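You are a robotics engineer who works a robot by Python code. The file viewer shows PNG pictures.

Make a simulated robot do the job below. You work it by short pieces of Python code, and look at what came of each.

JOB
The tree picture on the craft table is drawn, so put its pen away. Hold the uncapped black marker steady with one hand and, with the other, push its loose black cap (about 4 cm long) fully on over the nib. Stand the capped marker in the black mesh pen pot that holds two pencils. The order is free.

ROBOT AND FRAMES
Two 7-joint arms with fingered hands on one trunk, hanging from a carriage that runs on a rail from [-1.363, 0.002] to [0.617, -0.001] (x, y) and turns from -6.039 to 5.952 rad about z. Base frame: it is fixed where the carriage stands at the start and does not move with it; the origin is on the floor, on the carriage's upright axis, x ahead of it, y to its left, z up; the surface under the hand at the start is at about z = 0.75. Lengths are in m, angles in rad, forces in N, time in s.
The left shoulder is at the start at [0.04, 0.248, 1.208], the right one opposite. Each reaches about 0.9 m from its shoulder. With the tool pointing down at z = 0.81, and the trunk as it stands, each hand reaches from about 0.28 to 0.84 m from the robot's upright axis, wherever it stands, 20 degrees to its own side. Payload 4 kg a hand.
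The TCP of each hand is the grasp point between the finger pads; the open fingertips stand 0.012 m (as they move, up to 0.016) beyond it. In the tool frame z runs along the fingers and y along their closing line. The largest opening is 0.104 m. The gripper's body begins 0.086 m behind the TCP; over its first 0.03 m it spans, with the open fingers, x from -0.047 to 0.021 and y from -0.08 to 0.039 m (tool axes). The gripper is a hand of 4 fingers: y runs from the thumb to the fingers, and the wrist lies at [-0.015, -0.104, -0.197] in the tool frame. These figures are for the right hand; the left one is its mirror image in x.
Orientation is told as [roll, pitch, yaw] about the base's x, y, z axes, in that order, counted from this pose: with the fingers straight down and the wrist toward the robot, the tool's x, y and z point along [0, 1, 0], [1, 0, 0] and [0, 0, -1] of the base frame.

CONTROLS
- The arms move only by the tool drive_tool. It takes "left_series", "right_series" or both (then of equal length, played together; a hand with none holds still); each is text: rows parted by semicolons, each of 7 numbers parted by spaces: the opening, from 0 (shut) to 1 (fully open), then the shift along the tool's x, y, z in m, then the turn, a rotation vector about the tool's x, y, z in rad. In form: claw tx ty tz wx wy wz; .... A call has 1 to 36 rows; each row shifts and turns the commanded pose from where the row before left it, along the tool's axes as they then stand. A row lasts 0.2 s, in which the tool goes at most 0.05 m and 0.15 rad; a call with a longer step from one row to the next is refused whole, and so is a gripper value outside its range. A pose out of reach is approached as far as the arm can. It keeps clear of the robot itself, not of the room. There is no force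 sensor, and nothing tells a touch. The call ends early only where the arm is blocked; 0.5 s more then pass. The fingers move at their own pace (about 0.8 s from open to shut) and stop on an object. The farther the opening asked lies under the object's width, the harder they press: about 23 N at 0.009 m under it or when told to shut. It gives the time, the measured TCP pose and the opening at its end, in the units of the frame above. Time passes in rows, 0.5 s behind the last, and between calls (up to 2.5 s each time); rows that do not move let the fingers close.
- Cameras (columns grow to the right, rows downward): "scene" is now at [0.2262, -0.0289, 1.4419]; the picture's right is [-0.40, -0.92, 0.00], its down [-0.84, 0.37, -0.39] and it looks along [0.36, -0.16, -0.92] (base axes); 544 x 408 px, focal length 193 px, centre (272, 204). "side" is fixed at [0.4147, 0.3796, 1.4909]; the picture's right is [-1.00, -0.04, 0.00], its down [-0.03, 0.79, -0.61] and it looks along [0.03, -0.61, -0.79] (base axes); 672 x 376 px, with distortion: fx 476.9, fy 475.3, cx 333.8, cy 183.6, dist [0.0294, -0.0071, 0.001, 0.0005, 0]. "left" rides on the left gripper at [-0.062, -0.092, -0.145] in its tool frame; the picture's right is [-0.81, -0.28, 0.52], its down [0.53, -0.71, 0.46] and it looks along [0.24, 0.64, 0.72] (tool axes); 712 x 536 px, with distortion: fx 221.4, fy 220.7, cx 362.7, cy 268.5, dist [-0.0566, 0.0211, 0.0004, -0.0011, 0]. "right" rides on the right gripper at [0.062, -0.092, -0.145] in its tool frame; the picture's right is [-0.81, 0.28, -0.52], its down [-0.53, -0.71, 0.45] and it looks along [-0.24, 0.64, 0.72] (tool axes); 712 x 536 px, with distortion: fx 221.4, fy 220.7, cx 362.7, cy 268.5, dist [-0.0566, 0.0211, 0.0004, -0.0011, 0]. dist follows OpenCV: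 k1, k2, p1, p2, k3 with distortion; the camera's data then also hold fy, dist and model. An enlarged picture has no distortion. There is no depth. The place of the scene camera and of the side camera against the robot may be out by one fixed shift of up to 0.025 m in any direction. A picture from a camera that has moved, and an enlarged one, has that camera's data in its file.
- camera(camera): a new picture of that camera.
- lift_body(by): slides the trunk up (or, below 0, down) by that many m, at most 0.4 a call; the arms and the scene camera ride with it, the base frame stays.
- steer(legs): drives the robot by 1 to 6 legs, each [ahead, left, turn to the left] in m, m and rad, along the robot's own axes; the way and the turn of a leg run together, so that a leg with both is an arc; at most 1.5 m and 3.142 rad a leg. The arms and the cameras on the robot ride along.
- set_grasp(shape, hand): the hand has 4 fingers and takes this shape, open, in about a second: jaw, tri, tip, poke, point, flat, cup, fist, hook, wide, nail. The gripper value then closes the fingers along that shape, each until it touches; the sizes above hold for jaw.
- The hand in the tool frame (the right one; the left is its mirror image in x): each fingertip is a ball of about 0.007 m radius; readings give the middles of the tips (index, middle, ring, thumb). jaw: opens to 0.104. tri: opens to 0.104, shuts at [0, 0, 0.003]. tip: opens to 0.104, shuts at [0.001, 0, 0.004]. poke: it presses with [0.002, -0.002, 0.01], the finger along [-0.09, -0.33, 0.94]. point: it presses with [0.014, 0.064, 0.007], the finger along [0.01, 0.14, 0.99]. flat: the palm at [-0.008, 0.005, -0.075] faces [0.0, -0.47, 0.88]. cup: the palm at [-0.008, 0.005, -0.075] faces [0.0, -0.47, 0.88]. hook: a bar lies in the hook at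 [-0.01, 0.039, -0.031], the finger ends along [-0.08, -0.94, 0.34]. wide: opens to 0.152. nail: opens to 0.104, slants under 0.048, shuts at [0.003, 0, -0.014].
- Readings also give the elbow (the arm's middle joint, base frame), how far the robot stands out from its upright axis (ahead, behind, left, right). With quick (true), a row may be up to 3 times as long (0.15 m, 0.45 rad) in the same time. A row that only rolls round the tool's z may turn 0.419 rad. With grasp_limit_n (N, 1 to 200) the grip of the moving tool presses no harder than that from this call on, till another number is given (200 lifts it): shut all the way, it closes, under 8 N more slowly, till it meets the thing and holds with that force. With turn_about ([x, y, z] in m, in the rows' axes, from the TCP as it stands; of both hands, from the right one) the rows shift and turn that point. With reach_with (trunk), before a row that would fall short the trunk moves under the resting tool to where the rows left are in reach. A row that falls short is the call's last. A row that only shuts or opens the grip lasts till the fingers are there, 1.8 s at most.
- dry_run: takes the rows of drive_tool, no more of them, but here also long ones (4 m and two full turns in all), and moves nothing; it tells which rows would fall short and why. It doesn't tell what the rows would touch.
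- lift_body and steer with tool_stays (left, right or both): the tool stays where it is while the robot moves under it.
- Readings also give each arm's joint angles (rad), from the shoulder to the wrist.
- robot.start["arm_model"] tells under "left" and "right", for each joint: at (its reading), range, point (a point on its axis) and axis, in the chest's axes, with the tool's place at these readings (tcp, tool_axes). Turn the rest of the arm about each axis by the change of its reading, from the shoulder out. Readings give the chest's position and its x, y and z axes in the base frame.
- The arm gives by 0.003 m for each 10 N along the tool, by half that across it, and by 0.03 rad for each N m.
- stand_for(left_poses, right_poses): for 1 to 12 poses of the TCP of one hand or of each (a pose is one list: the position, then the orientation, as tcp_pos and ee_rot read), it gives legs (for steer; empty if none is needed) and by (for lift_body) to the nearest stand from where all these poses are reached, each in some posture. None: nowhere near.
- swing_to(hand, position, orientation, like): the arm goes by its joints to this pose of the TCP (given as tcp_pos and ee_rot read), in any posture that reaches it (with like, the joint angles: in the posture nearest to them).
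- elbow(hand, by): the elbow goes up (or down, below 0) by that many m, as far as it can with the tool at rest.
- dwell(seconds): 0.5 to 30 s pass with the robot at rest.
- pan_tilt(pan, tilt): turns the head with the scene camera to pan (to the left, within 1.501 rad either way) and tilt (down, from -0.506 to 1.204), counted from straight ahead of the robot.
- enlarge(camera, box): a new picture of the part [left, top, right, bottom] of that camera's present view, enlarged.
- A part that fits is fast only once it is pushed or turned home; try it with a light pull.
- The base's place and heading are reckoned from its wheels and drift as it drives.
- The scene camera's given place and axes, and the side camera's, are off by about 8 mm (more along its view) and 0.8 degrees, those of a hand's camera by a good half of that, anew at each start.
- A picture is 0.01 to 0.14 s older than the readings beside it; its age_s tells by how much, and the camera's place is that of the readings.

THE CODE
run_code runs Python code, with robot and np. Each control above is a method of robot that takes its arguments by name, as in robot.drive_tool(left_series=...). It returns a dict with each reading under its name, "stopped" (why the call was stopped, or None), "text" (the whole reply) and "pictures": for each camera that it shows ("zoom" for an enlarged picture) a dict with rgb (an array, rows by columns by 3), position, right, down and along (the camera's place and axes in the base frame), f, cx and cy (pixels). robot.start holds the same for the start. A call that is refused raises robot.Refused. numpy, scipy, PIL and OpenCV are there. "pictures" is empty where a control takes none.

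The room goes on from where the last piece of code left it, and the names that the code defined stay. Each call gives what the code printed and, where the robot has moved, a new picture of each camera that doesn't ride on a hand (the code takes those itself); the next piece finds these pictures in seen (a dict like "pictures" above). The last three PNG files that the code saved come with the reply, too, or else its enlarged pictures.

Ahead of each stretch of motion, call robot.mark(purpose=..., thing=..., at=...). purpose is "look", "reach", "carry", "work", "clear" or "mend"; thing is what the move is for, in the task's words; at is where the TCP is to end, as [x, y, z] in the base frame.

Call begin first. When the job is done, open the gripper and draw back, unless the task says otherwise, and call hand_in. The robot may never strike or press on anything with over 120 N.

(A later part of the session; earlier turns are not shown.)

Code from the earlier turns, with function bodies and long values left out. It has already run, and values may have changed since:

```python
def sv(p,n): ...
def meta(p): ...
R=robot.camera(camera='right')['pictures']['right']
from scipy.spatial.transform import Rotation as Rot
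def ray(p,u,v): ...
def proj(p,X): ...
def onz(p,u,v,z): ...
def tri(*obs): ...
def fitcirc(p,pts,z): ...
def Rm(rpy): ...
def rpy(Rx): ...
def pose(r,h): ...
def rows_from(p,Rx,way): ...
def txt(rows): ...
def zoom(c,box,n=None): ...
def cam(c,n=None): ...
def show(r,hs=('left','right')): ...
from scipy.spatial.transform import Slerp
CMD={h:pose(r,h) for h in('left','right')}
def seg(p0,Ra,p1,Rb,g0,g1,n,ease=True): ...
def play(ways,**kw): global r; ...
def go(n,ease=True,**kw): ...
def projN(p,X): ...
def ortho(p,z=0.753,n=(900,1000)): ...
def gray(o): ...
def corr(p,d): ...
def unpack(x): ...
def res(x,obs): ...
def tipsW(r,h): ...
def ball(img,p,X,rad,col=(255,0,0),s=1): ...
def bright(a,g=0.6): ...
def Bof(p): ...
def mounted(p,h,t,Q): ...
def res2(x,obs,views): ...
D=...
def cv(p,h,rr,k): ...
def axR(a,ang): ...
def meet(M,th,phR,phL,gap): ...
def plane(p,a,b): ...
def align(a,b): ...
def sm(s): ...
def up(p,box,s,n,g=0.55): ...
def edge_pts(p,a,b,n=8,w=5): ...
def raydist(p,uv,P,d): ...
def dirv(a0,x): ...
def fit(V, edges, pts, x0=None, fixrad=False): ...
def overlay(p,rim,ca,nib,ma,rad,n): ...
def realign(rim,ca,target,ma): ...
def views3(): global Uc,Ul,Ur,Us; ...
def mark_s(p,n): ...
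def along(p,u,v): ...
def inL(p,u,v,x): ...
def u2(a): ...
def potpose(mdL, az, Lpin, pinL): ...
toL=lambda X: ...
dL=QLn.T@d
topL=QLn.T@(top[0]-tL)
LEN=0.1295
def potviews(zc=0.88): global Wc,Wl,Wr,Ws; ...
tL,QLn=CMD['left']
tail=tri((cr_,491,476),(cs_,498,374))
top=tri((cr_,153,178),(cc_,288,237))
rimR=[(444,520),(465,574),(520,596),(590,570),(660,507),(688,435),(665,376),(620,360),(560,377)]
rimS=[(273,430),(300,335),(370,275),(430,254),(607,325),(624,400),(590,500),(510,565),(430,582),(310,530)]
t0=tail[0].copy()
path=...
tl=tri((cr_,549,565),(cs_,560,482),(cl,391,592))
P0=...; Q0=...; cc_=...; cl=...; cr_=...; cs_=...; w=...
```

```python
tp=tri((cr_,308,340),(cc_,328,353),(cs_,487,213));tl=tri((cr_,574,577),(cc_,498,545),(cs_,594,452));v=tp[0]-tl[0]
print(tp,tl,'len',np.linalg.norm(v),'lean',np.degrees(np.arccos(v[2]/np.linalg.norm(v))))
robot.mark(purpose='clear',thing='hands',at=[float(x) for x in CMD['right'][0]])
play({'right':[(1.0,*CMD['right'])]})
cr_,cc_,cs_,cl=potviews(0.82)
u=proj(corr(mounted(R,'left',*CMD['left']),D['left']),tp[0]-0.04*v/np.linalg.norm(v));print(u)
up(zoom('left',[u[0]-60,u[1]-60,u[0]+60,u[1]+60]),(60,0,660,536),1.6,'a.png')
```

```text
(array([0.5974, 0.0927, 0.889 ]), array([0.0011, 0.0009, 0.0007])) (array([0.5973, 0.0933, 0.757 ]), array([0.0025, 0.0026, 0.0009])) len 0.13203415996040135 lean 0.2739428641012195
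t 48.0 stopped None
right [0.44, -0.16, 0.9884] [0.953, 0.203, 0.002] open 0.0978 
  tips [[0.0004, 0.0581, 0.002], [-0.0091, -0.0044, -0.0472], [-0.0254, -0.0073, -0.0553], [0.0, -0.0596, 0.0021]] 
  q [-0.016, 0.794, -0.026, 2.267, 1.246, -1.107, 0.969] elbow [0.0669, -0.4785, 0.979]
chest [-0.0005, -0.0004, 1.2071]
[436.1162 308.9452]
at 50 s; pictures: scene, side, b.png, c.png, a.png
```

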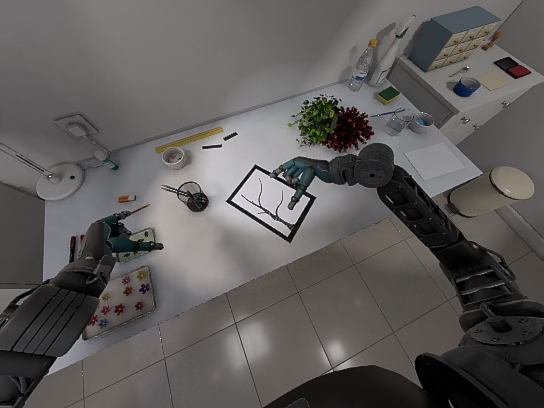

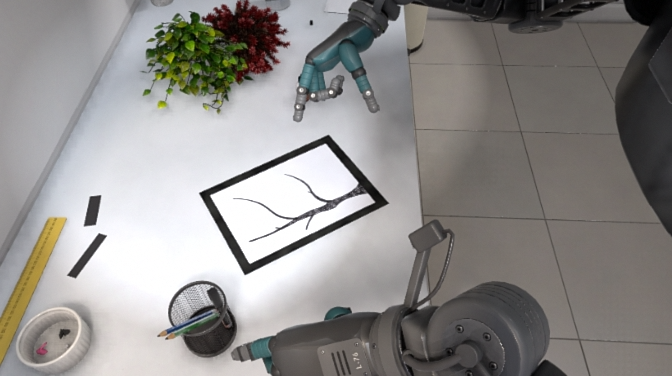

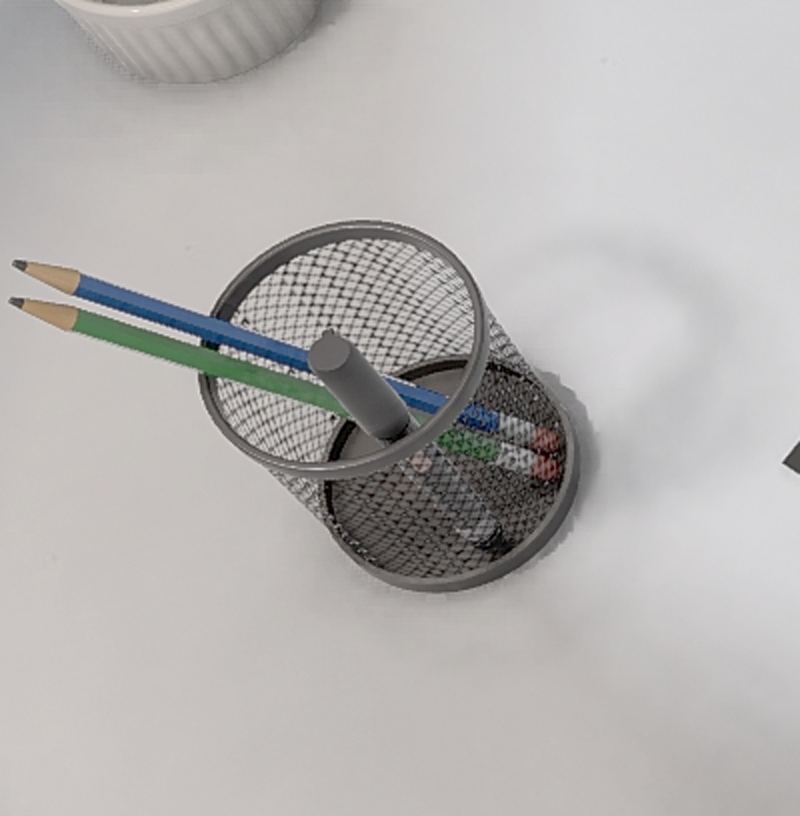

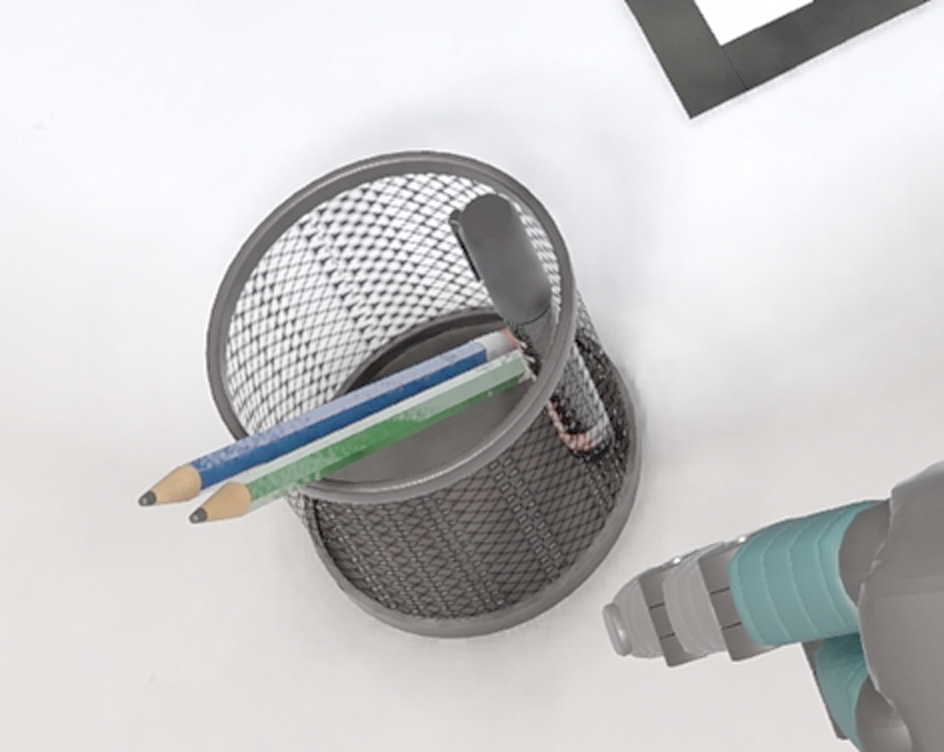

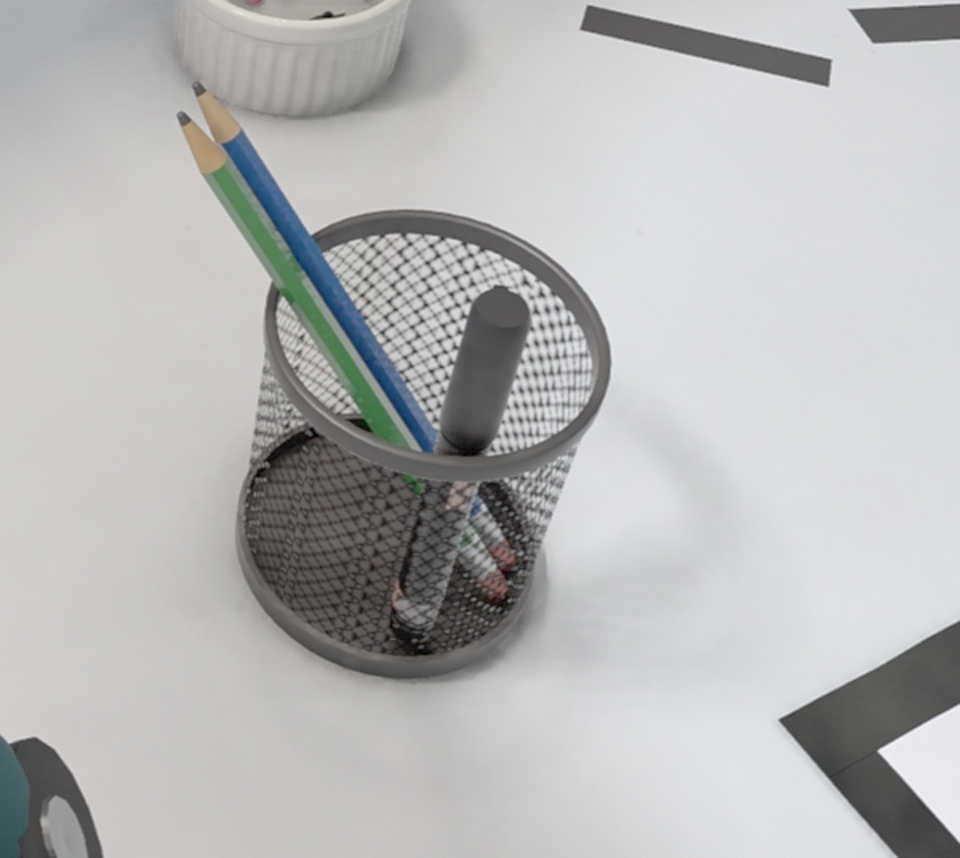

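```python
def hz(h,X,half,n,s=1.5,g=0.45):
    u=proj(corr(mounted(R,h,*CMD[h]),D[h]),X)
    p=up(zoom(h,[u[0]-half,u[1]-half,u[0]+half,u[1]+half]),(88,0,624,536),s,n,g)
    return corr(mounted(p,h,*CMD[h]),D[h])
Al=hz('left',[0.605,0.09,0.762],22,'a.png',1.8,0.4)
Ar=hz('right',[0.605,0.09,0.762],18,'b.png',1.8,0.4)
Bl=hz('left',[0.597,0.093,0.86],24,'c.png',1.8,0.45)
```

```text
at 54 s; pictures: a.png, b.png, c.png
```

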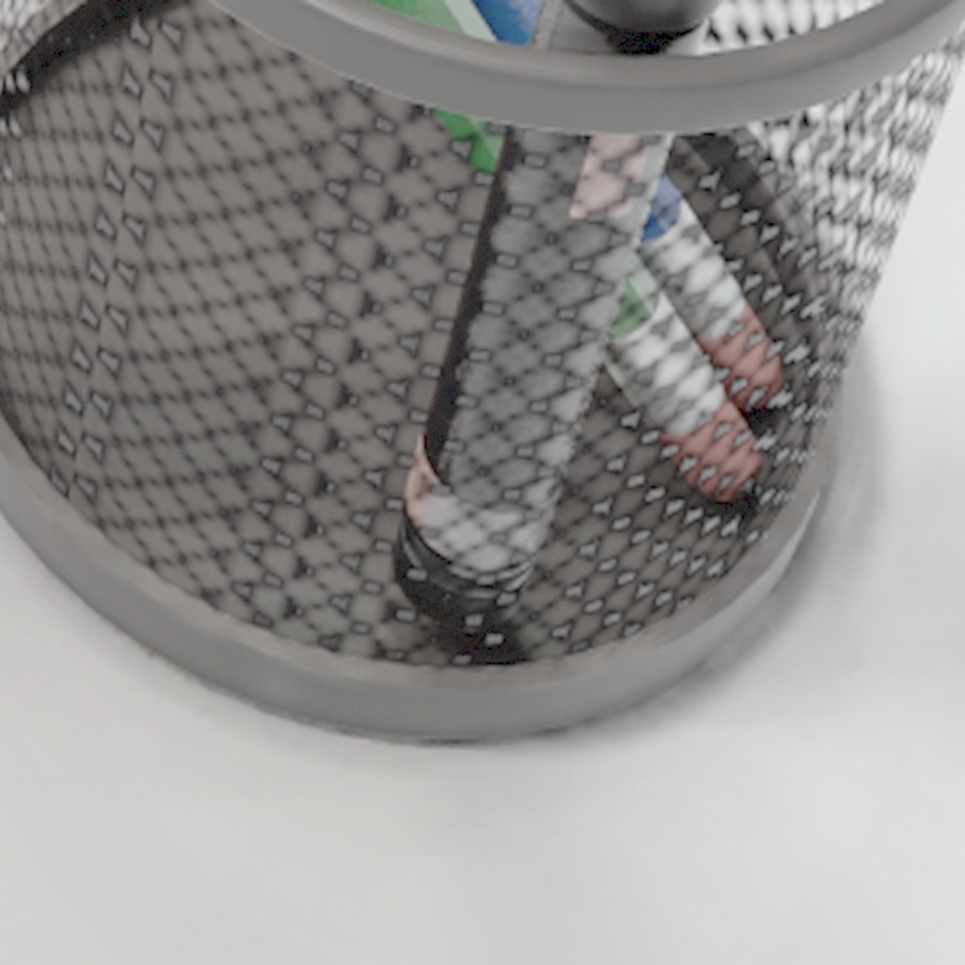

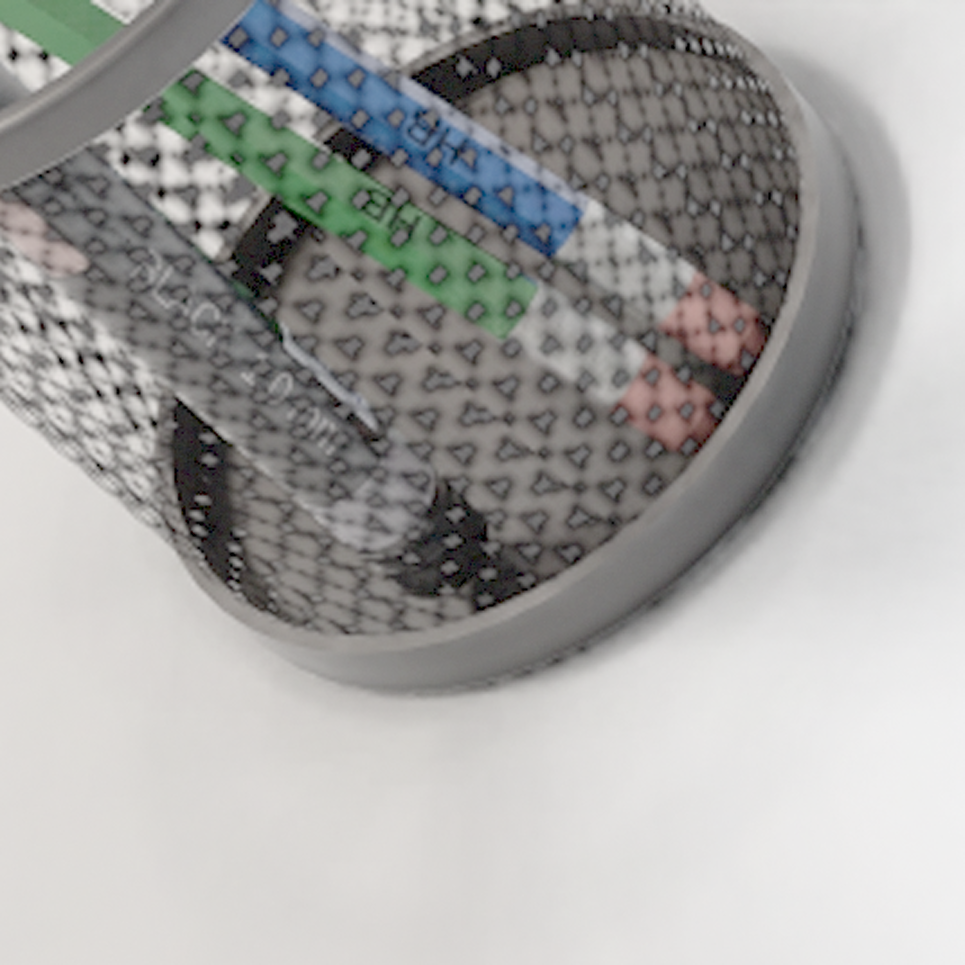

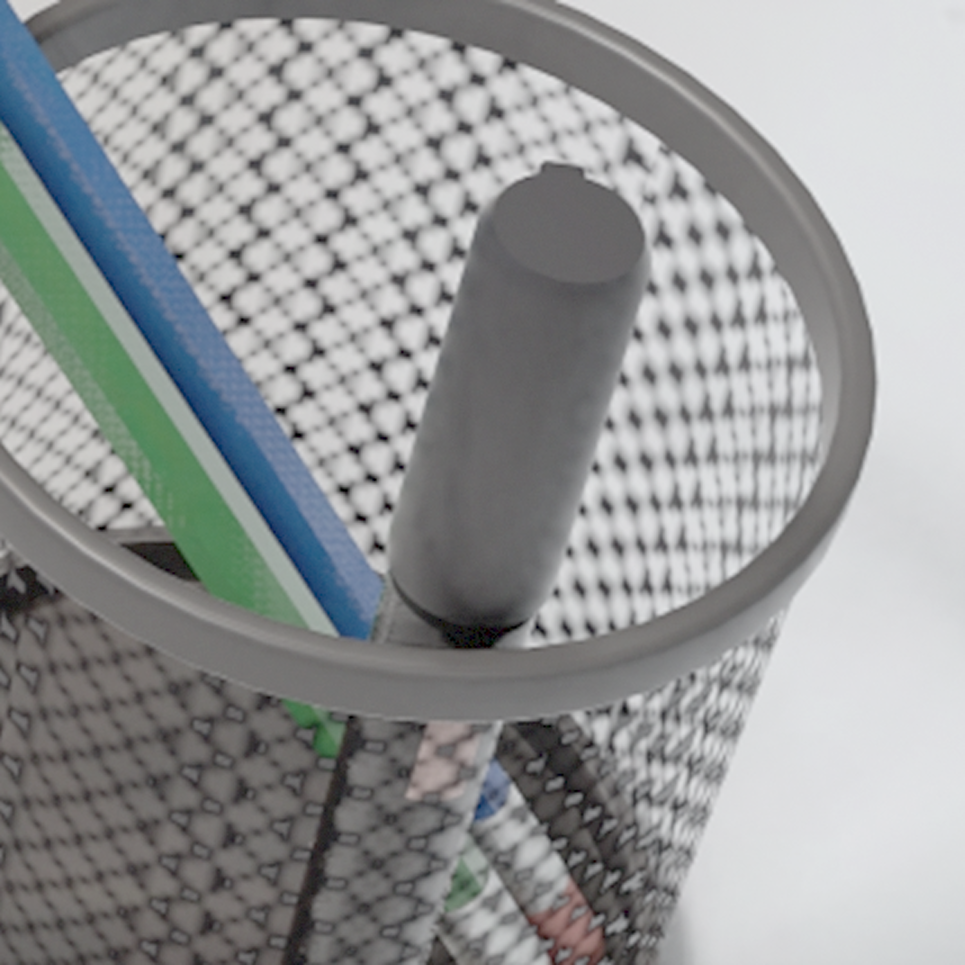

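```python
print('tail',tri((Al,457,578),(Ar,447,558)))
print('green foot',tri((Al,730,478),(Ar,695,428)),'blue foot',tri((Al,755,385),(Ar,743,348)))
print('top',tri((Bl,568,226),(cr_,308,340),(cs_,487,213),(cc_,328,353)))
print('top L+R',tri((Bl,568,226),(cr_,308,340)))
# base ring: lower outer edge and upper outer edge
lowL=[(50,570),(200,680),(430,738),(620,712),(760,605),(825,490)];lowR=[(290,660),(420,690),(600,630),(760,490),(850,320)]
for z in(0.749,0.752,0.755): print(z,fitcirc(Al,lowL,z),fitcirc(Ar,lowR,z))
inner=[(100,563),(250,620),(450,649),(620,632),(750,570),(822,440)]
for z in(0.845,0.847,0.849): print('rim inner',z,fitcirc(Bl,inner,z))
tp=tri((Bl,568,226),(cr_,308,340))[0]
o,v=ray(Bl,465,572);t=np.linalg.lstsq(np.stack([v,-np.array([0,0,1.])],1),tp-o,rcond=None)[0];print('cap lower edge z',tp[2]+t[1])
```

```text
tail (array([0.5973, 0.0916, 0.7601]), array([0.0001, 0.0001]))
green foot (array([0.6124, 0.0669, 0.7584]), array([0.0004, 0.0004])) blue foot (array([0.622 , 0.064 , 0.7587]), array([0.0002, 0.0002]))
top (array([0.5974, 0.0927, 0.8893]), array([0.0006, 0.0012, 0.0006, 0.0009]))
top L+R (array([0.5972, 0.0925, 0.889 ]), array([0.0009, 0.0009]))
0.749 (array([0.6296, 0.0967, 0.0418]), np.float64(0.00039923656215318237)) (array([0.6296, 0.1009, 0.0415]), np.float64(0.00023241592493179059))
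0.752 (array([0.6276, 0.0972, 0.0415]), np.float64(0.0003961981332143566)) (array([0.6276, 0.0983, 0.0412]), np.float64(0.0002306262121925043))
0.755 (array([0.6255, 0.0977, 0.0412]), np.float64(0.0003931597043518448)) (array([0.6257, 0.0956, 0.0409]), np.float64(0.00022883649964838132))
rim inner 0.845 (array([0.6311, 0.0993, 0.0407]), np.float64(0.0008002812018459843))
rim inner 0.847 (array([0.6294, 0.0998, 0.0404]), np.float64(0.0007949135581242842))
rim inner 0.849 (array([0.6276, 0.1002, 0.0402]), np.float64(0.000789545915046666))
cap lower edge z 0.8477466393030515
at 54 s; pictures: none, as the robot has not moved
```

```python
TOP=np.array([0.5973,0.0925,0.889]);g_=np.radians(50);mdL=np.array([np.cos(g_),0,np.sin(g_)])
zp=np.array([-np.sin(g_),0,np.cos(g_)]);w_=u2(-40);dn=np.array([0,0,-1.])
Qg=np.stack([dn,w_,np.cross(dn,w_)],1)@np.stack([mdL,zp,np.cross(mdL,zp)],1).T
PINg=np.array([-0.0025,-0.0009,-0.0137]);pinW=TOP+dn*0.011;Pg=pinW-Qg@PINg;print(Pg,rpy(Qg))
robot.mark(purpose='mend',thing='capped black marker caught on the rim of the pen pot',at=[float(v) for v in Pg])
P0,Q0=CMD['left'];sl=Slerp([0,1],Rot.from_matrix([Q0,Qg]));P1=Pg+np.array([-0.01,0.0,0.115]);w=[];n=11
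for i in range(1,n+1):
    b=1-(1-sm(i/n))**1.4;w.append((max(0.24,1-0.76*i/3),(1-b)**2*P0+2*b*(1-b)*P1+b*b*Pg,sl(sm(i/7)).as_matrix()))
print(np.array([x[1]-Pg for x in w]))
play({'left':w})
cr_,cc_,cs_,cl=potviews(0.85)
Ul=up(zoom('left',[295,245,415,365]),(0,0,712,536),1.3,'b.png')
Br=hz('right',[0.597,0.093,0.875],26,'c.png',1.8,0.5)
```

```text
[0.6032 0.0888 0.8659] [-0.6981  0.      0.8727]
[[-0.1144  0.0859  0.1305]
 [-0.0919  0.0676  0.1239]
 [-0.0688  0.0491  0.1137]
 [-0.0479  0.0327  0.0997]
 [-0.0308  0.0196  0.0827]
 [-0.018   0.0104  0.0638]
 [-0.0094  0.0046  0.0448]
 [-0.0043  0.0016  0.0274]
 [-0.0016  0.0004  0.0135]
 [-0.0004  0.      0.0041]
 [ 0.      0.      0.    ]]
t 56.2 stopped None
left [0.6022, 0.0884, 0.8652] [-0.698, -0.001, 0.877] open 0.0252 
  tips [[-0.0024, 0.0197, -0.0132], [0.0082, -0.0046, -0.0475], [0.0255, -0.0073, -0.055], [-0.001, -0.0195, -0.0146]] 
  q [0.501, 0.433, -0.869, 1.824, -0.134, -1.353, 2.037] elbow [0.2038, 0.3638, 0.9506]
chest [-0.0006, -0.0005, 1.2072]
at 59 s; pictures: scene, side, a.png, b.png, c.png
```

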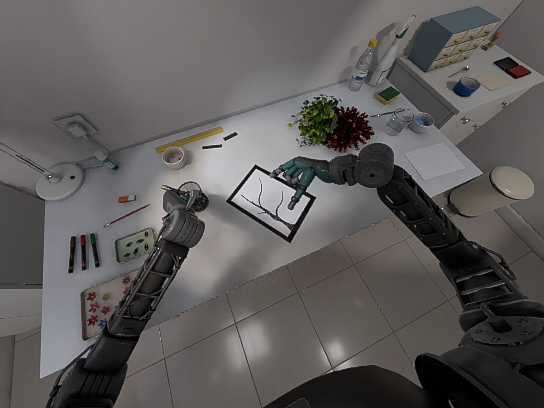

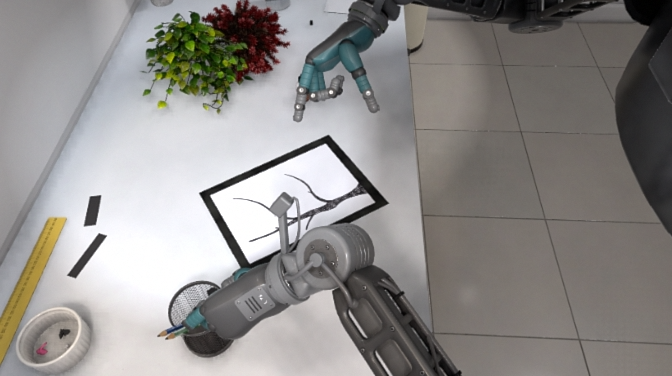

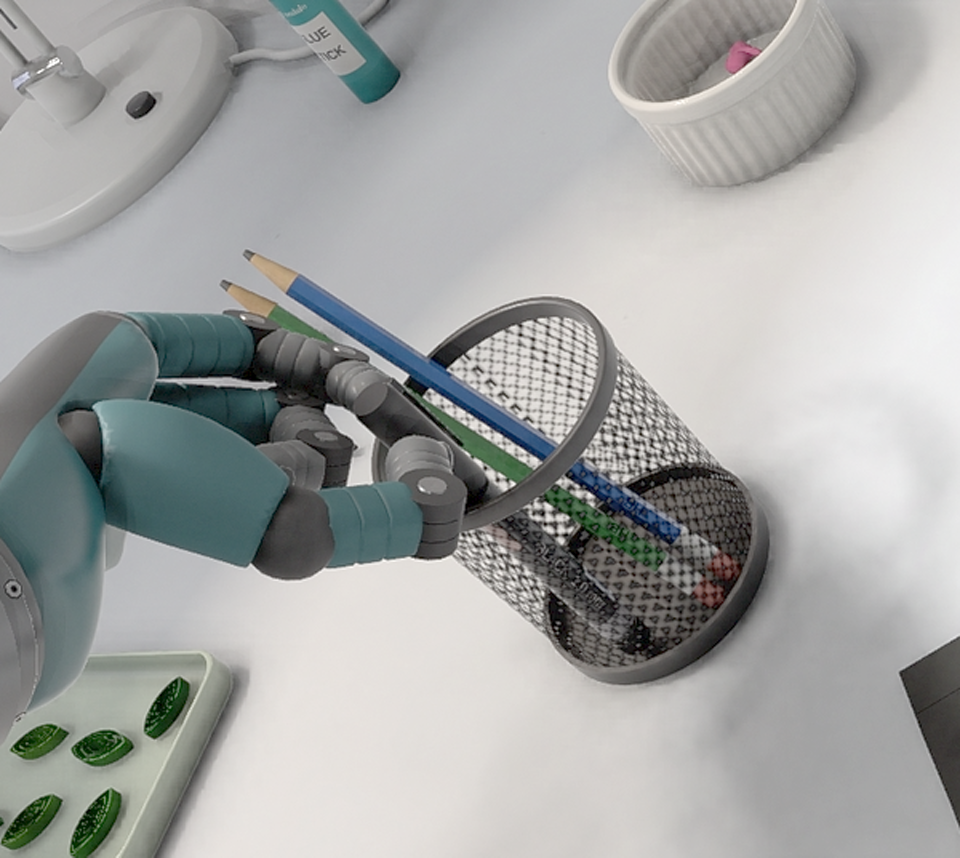

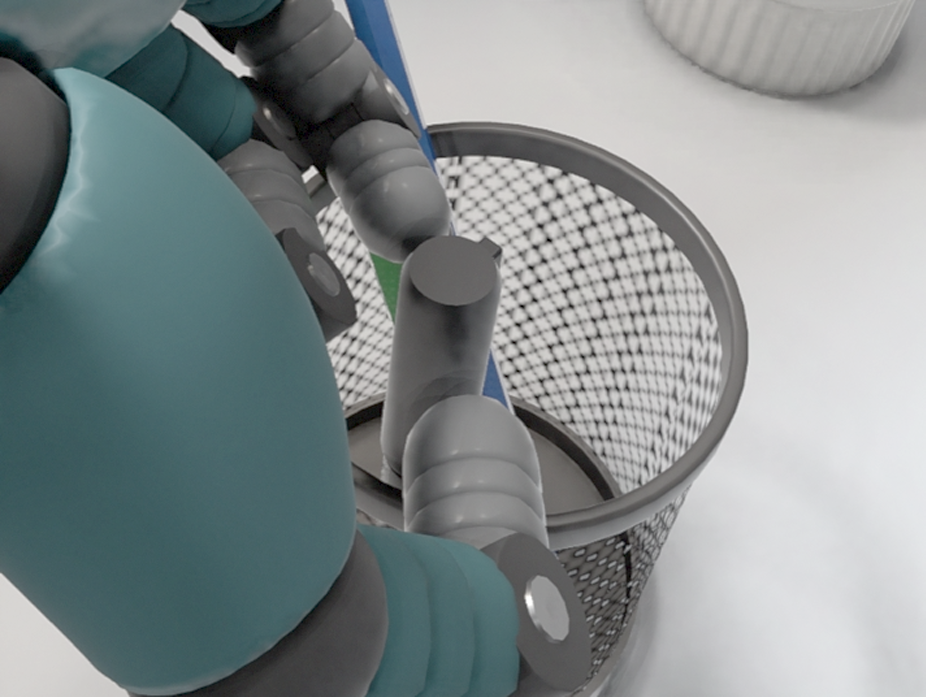

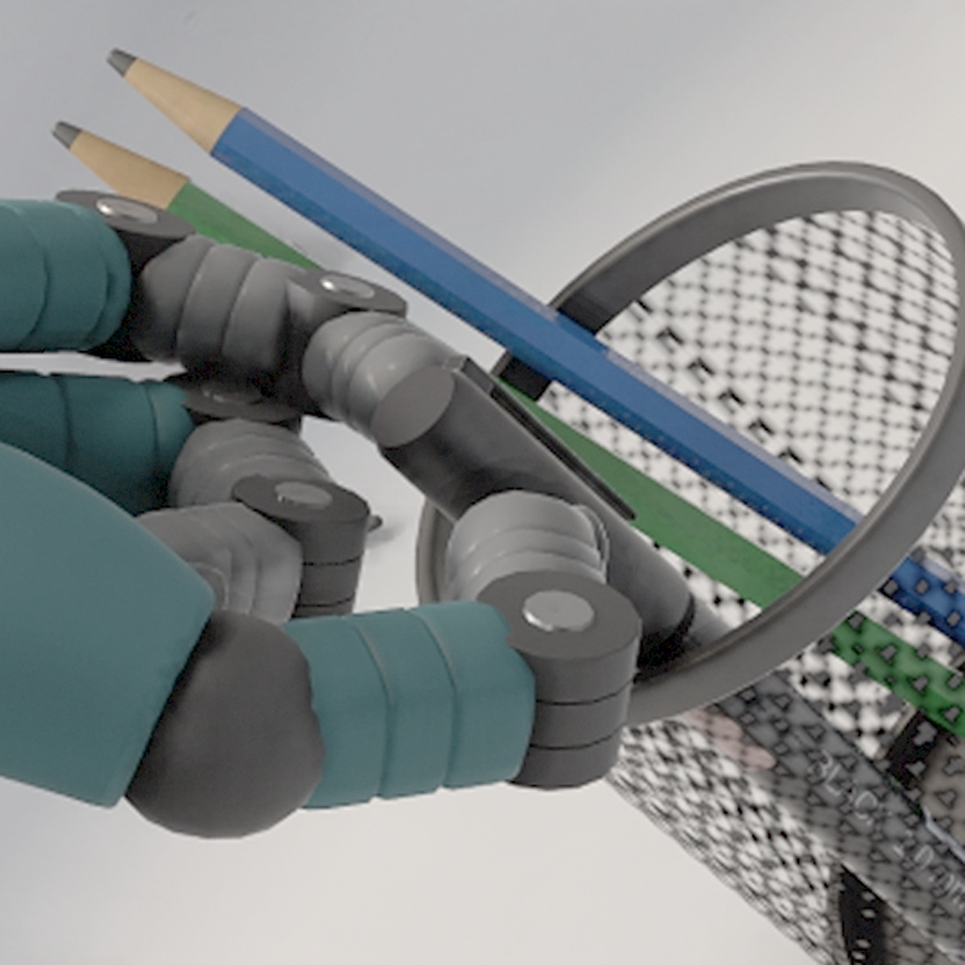

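```python
cl=corr(mounted(Ul,'left',Pg,Qg),D['left'])
tp=tri((cl,452,270),(Br,412,406));tL_=Qg.T@(tp[0]-Pg);print(tp,tL_)
s_=(PINg-tL_)@mdL;err=tL_+s_*mdL-PINg;print(s_,err)
if np.linalg.norm(err)<0.0035:
    Pg2=Pg+Qg@err;pinW=Pg2+Qg@PINg;Lp=0.129-s_
    lean=np.radians(7);UP2=np.cos(lean)*np.array([0,0,1.])+np.sin(lean)*u2(165)
    dR=align(np.array([0,0,1.]),UP2);pinF=np.array([0.6125,0.103,0.7562])+UP2*Lp;print(pinW,pinF)
    play({'left':[(0.24,Pg2,Qg),(0,Pg2,Qg)]},grasp_limit_n=7)
    w=[]
    for t,inw,dz in((0.15,0.002,0.001),(0.5,0.0025,0.001),(0.85,0.002,-0.001),(1,0.0005,None),(1,0,None)):
        Q=Rot.from_rotvec(Rot.from_matrix(dR).as_rotvec()*t).as_matrix()@Qg
        p=pinW+(pinF-pinW)*t+np.array([inw,0,0]);p[2]=pinW[2]+dz if dz is not None else pinF[2]+3*inw
        w.append((0,p-Q@PINg,Q))
    play({'left':w})
    cr_,cc_,cs_,cl=potviews(0.82)
    Ul=up(zoom('left',[295,245,415,365]),(0,0,712,536),1.3,'b.png')
    Ar=hz('right',[0.605,0.09,0.762],18,'c.png',1.8,0.4)
```

```text
(array([0.5983, 0.0929, 0.8891]), array([0.0007, 0.0007])) [-0.01   -0.     -0.0219]
0.011128181420558186 [-0.0004  0.0009  0.0003]
[0.5983 0.0929 0.878 ] [0.5986 0.1067 0.8732]
t 62.4 stopped None
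left [0.6036, 0.0898, 0.8653] [-0.701, -0.002, 0.877] open 0.0087 
  tips [[-0.0039, 0.0099, -0.0133], [0.0077, -0.0034, -0.0523], [0.0247, -0.0071, -0.0608], [-0.0025, -0.0136, -0.0157]] 
  q [0.503, 0.433, -0.867, 1.82, -0.133, -1.351, 2.035] elbow [0.2038, 0.3638, 0.9506]
chest [-0.0005, -0.0004, 1.2072]
t 63.8 stopped None
left [0.605, 0.1026, 0.8614] [-0.809, -0.051, 0.876] open 0.0082 
  tips [[-0.004, 0.0096, -0.0127], [0.0072, -0.0018, -0.0583], [0.025, -0.0037, -0.0657], [-0.0015, -0.0127, -0.0157]] 
  q [0.436, 0.483, -0.862, 1.84, -0.246, -1.222, 2.131] elbow [0.1832, 0.3803, 0.9439]
chest [-0.0005, -0.0003, 1.2072]
at 66 s; pictures: scene, side, a.png, b.png, c.png
```

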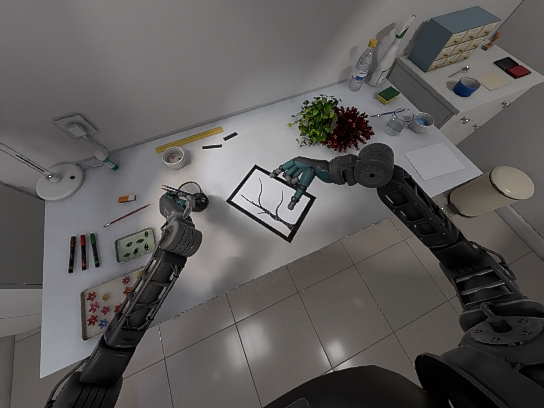

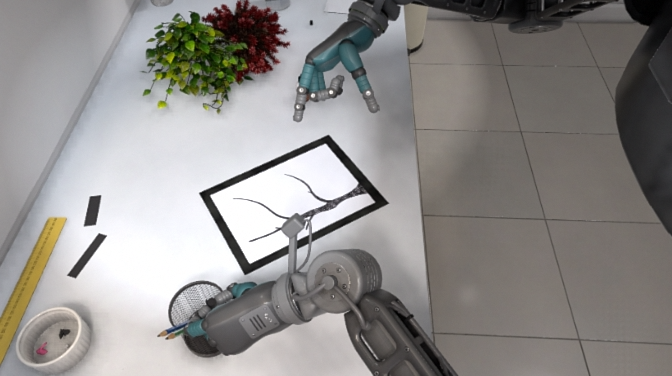

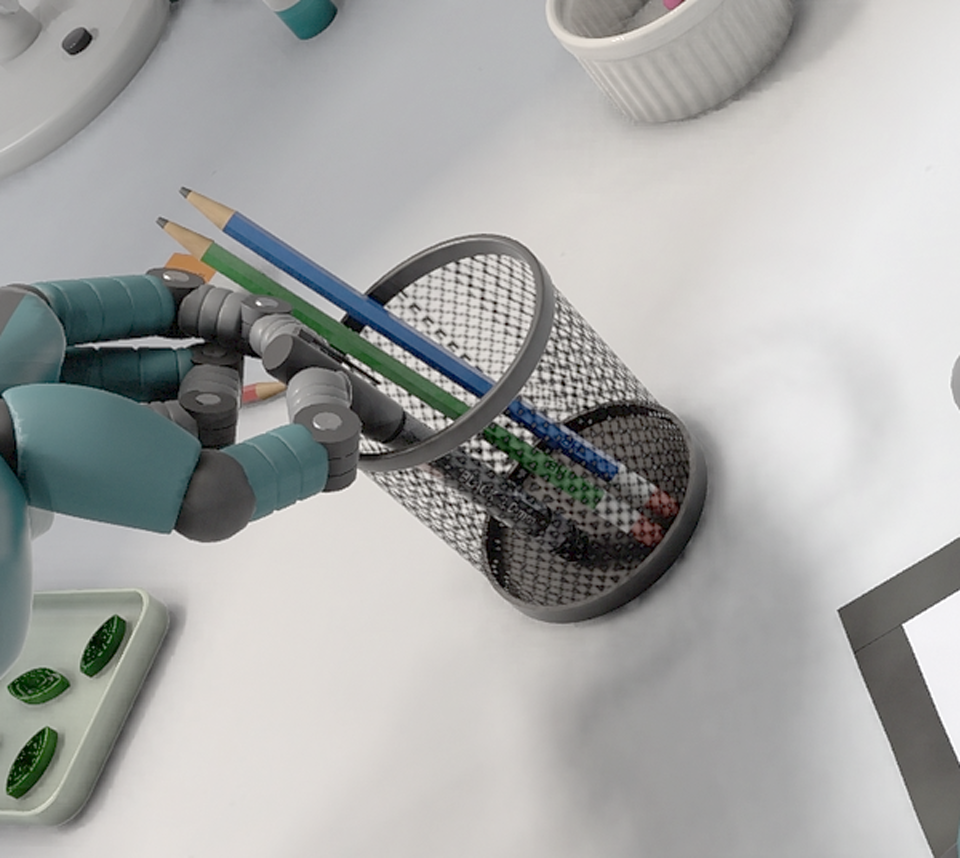

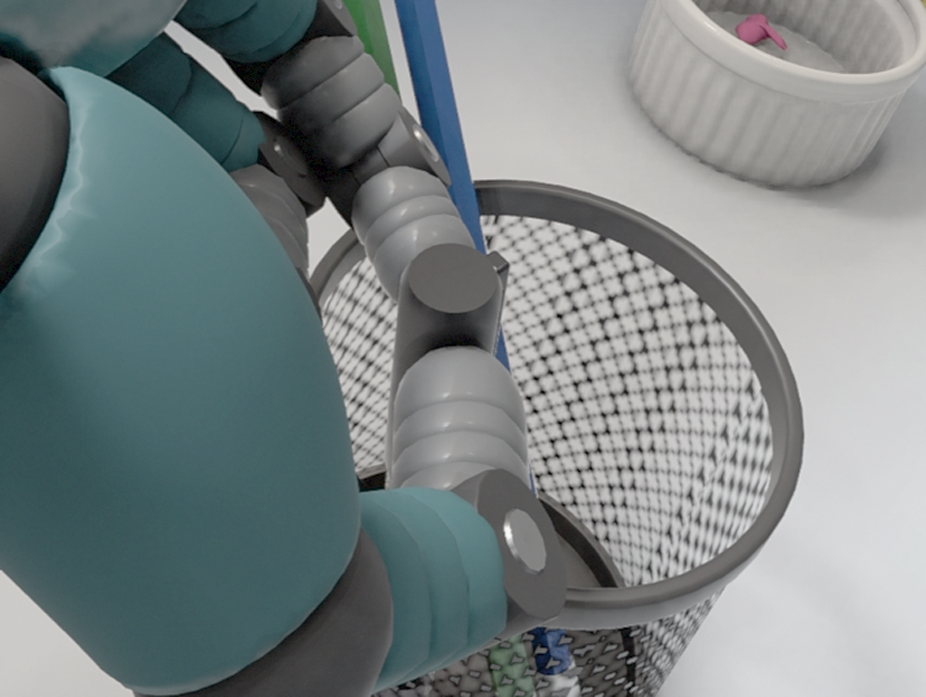

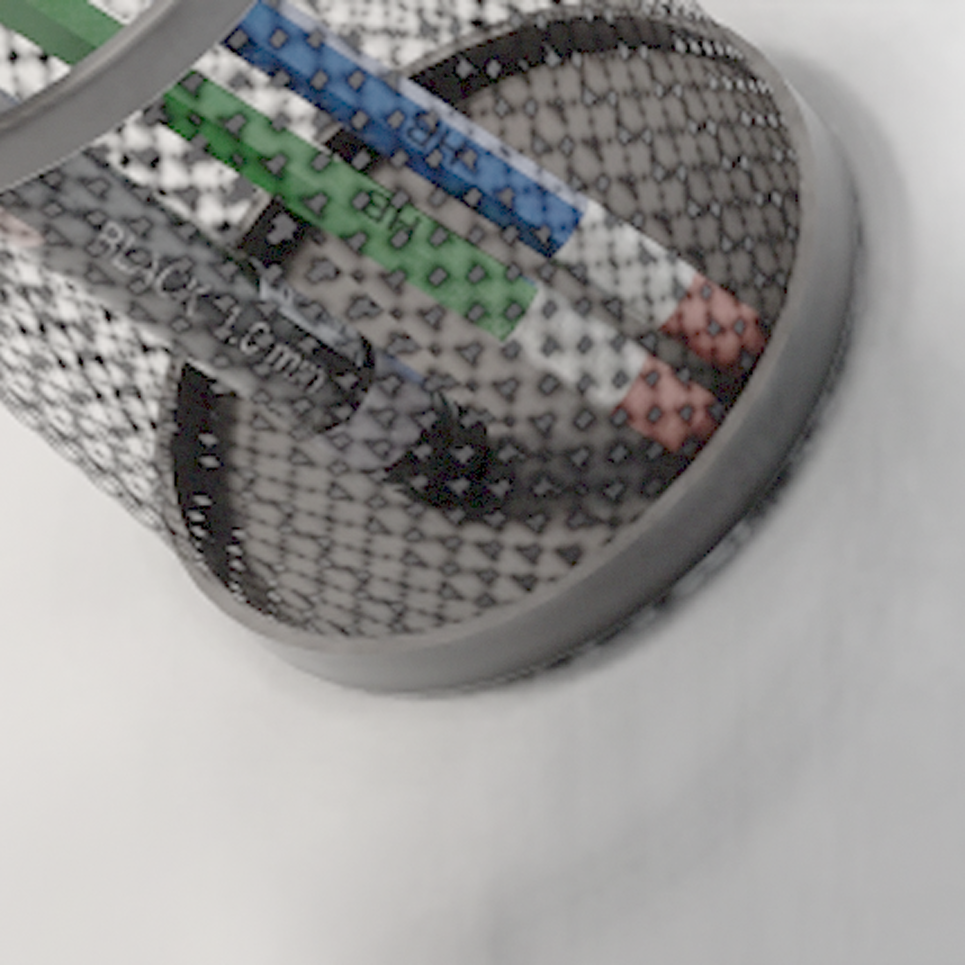

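```python
cl=corr(mounted(Ul,'left',*CMD['left']),D['left'])
tp=tri((cl,453,277),(cr_,277,350));print(tp)
o,v=ray(Ar,462,470);b=v@(o-tp[0]);c=(o-tp[0])@(o-tp[0])-0.129**2;ts=-b+np.array([-1,1])*np.sqrt(b*b-c);print([o+t*v for t in ts])
for z in(0.754,0.756,0.758): X=onz(Ar,462,470,z);print(X,np.linalg.norm(X-tp[0]))
sv(Ws,'a.png');sv(Wc,'b.png');sv(Wl,'c.png')
```

```text
(array([0.5969, 0.1062, 0.8858]), array([0.0002, 0.0002]))
[array([ 0.5374, -0.0077,  0.8739]), array([0.6092, 0.0957, 0.7578])]
[0.6115 0.099  0.754 ] 0.13276071881198953
[0.6103 0.0972 0.756 ] 0.13075252357234404
[0.6091 0.0955 0.758 ] 0.12878055332454022
at 66 s; pictures: a.png, b.png, c.png
```

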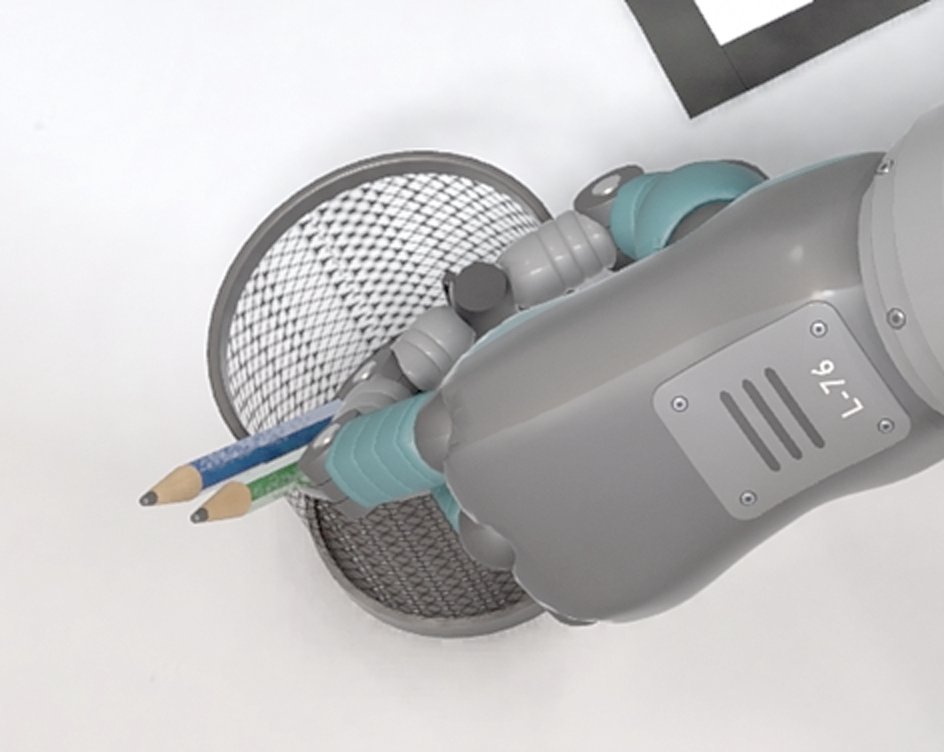

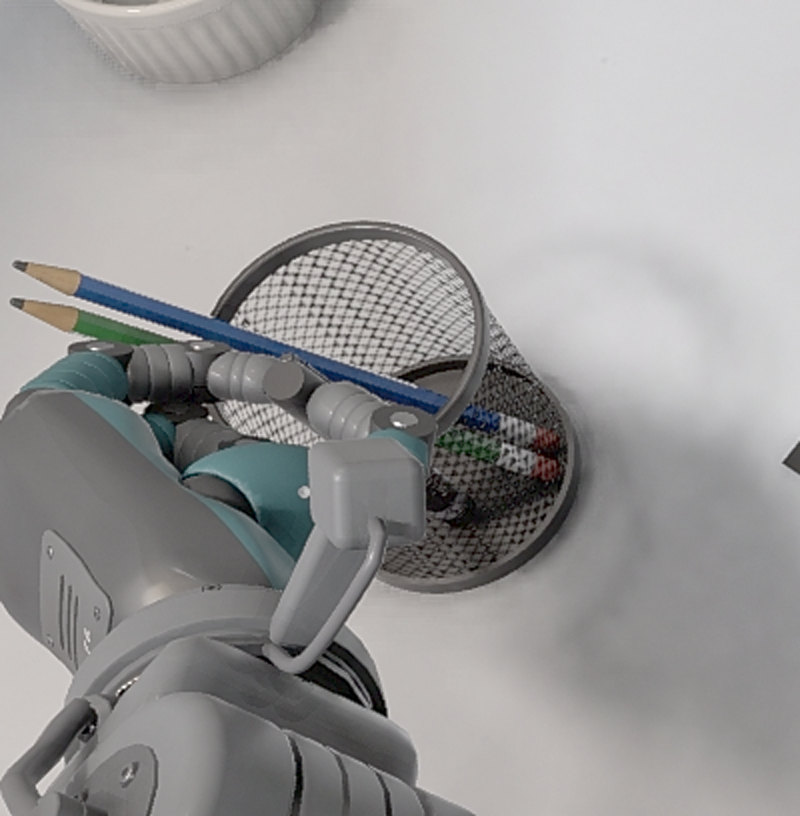

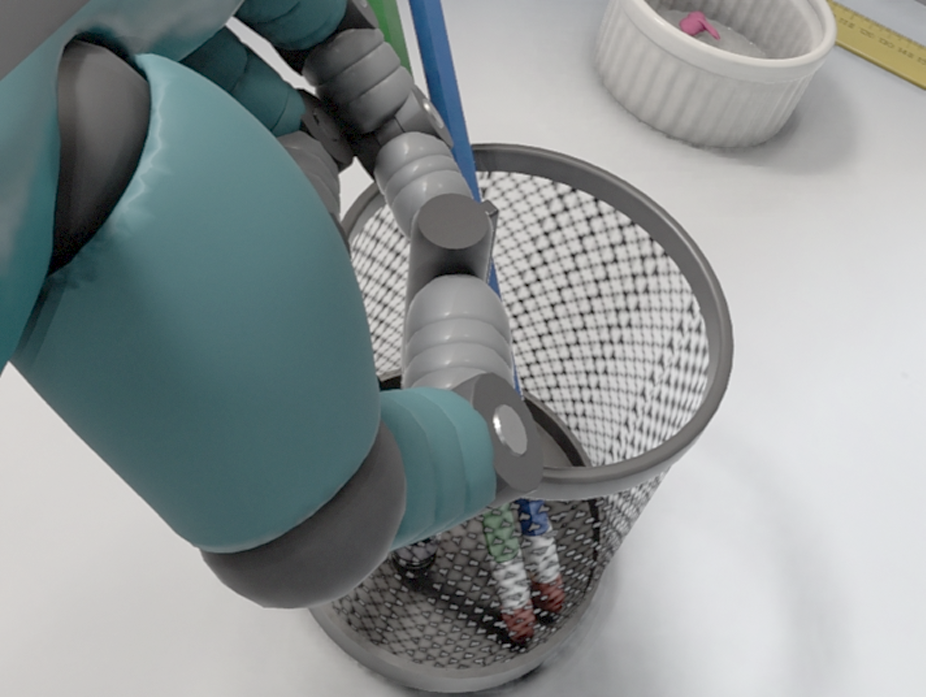

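```python
P0,Q0=CMD['left'];P0=P0-[0,0,0.0015];Pe=np.array([0.47,0.19,1.0]);Qe=Rm([-0.6,-0.1,0.5])
robot.mark(purpose='clear',thing='capped black marker in the pen pot',at=[float(v) for v in Pe])
play({'left':[(0,P0,Q0),(0.25,P0,Q0)]})
Ul=up(zoom('left',[295,245,415,365]),(0,0,712,536),1.3,'l.png')
w=[];sl=Slerp([0,1],Rot.from_matrix([Q0,Qe]));P1=P0+np.array([-0.025,0.015,0.11])
for i in range(1,10):
    b=sm(i/9)**1.3;w.append((0.25 if i<4 else 0.25+0.75*min(1,(i-3)/5),(1-b)**2*P0+2*b*(1-b)*P1+b*b*Pe,sl(sm((i-2)/7)).as_matrix()))
play({'left':w})
cr_,cc_,cs_,cl=potviews(0.82)
Cl=hz('left',[0.61,0.10,0.825],60,'b.png',1.8,0.5)
```

```text
t 68.0 stopped None
left [0.6054, 0.1014, 0.8594] [-0.811, -0.049, 0.879] open 0.026 
  tips [[-0.0021, 0.0195, -0.0127], [0.0079, -0.0028, -0.048], [0.0248, -0.0069, -0.0564], [-0.0017, -0.0205, -0.0155]] 
  q [0.435, 0.482, -0.864, 1.836, -0.251, -1.22, 2.135] elbow [0.1852, 0.3769, 0.9444]
chest [-0.0005, -0.0004, 1.2072]
t 71.0 stopped None
left [0.4687, 0.1885, 0.9997] [-0.599, -0.103, 0.498] open 0.0922 
  tips [[0.0005, 0.0589, 0.0019], [0.0077, -0.0038, -0.0463], [0.0249, -0.0065, -0.0554], [0.0005, -0.0597, 0.0014]] 
  q [0.372, 1.114, -0.569, 2.501, 0.408, -1.29, 1.784] elbow [0.1212, 0.5327, 1.0713]
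chest [-0.0002, -0.0004, 1.2065]
at 73 s; pictures: scene, side, a.png, c.png, b.png
```

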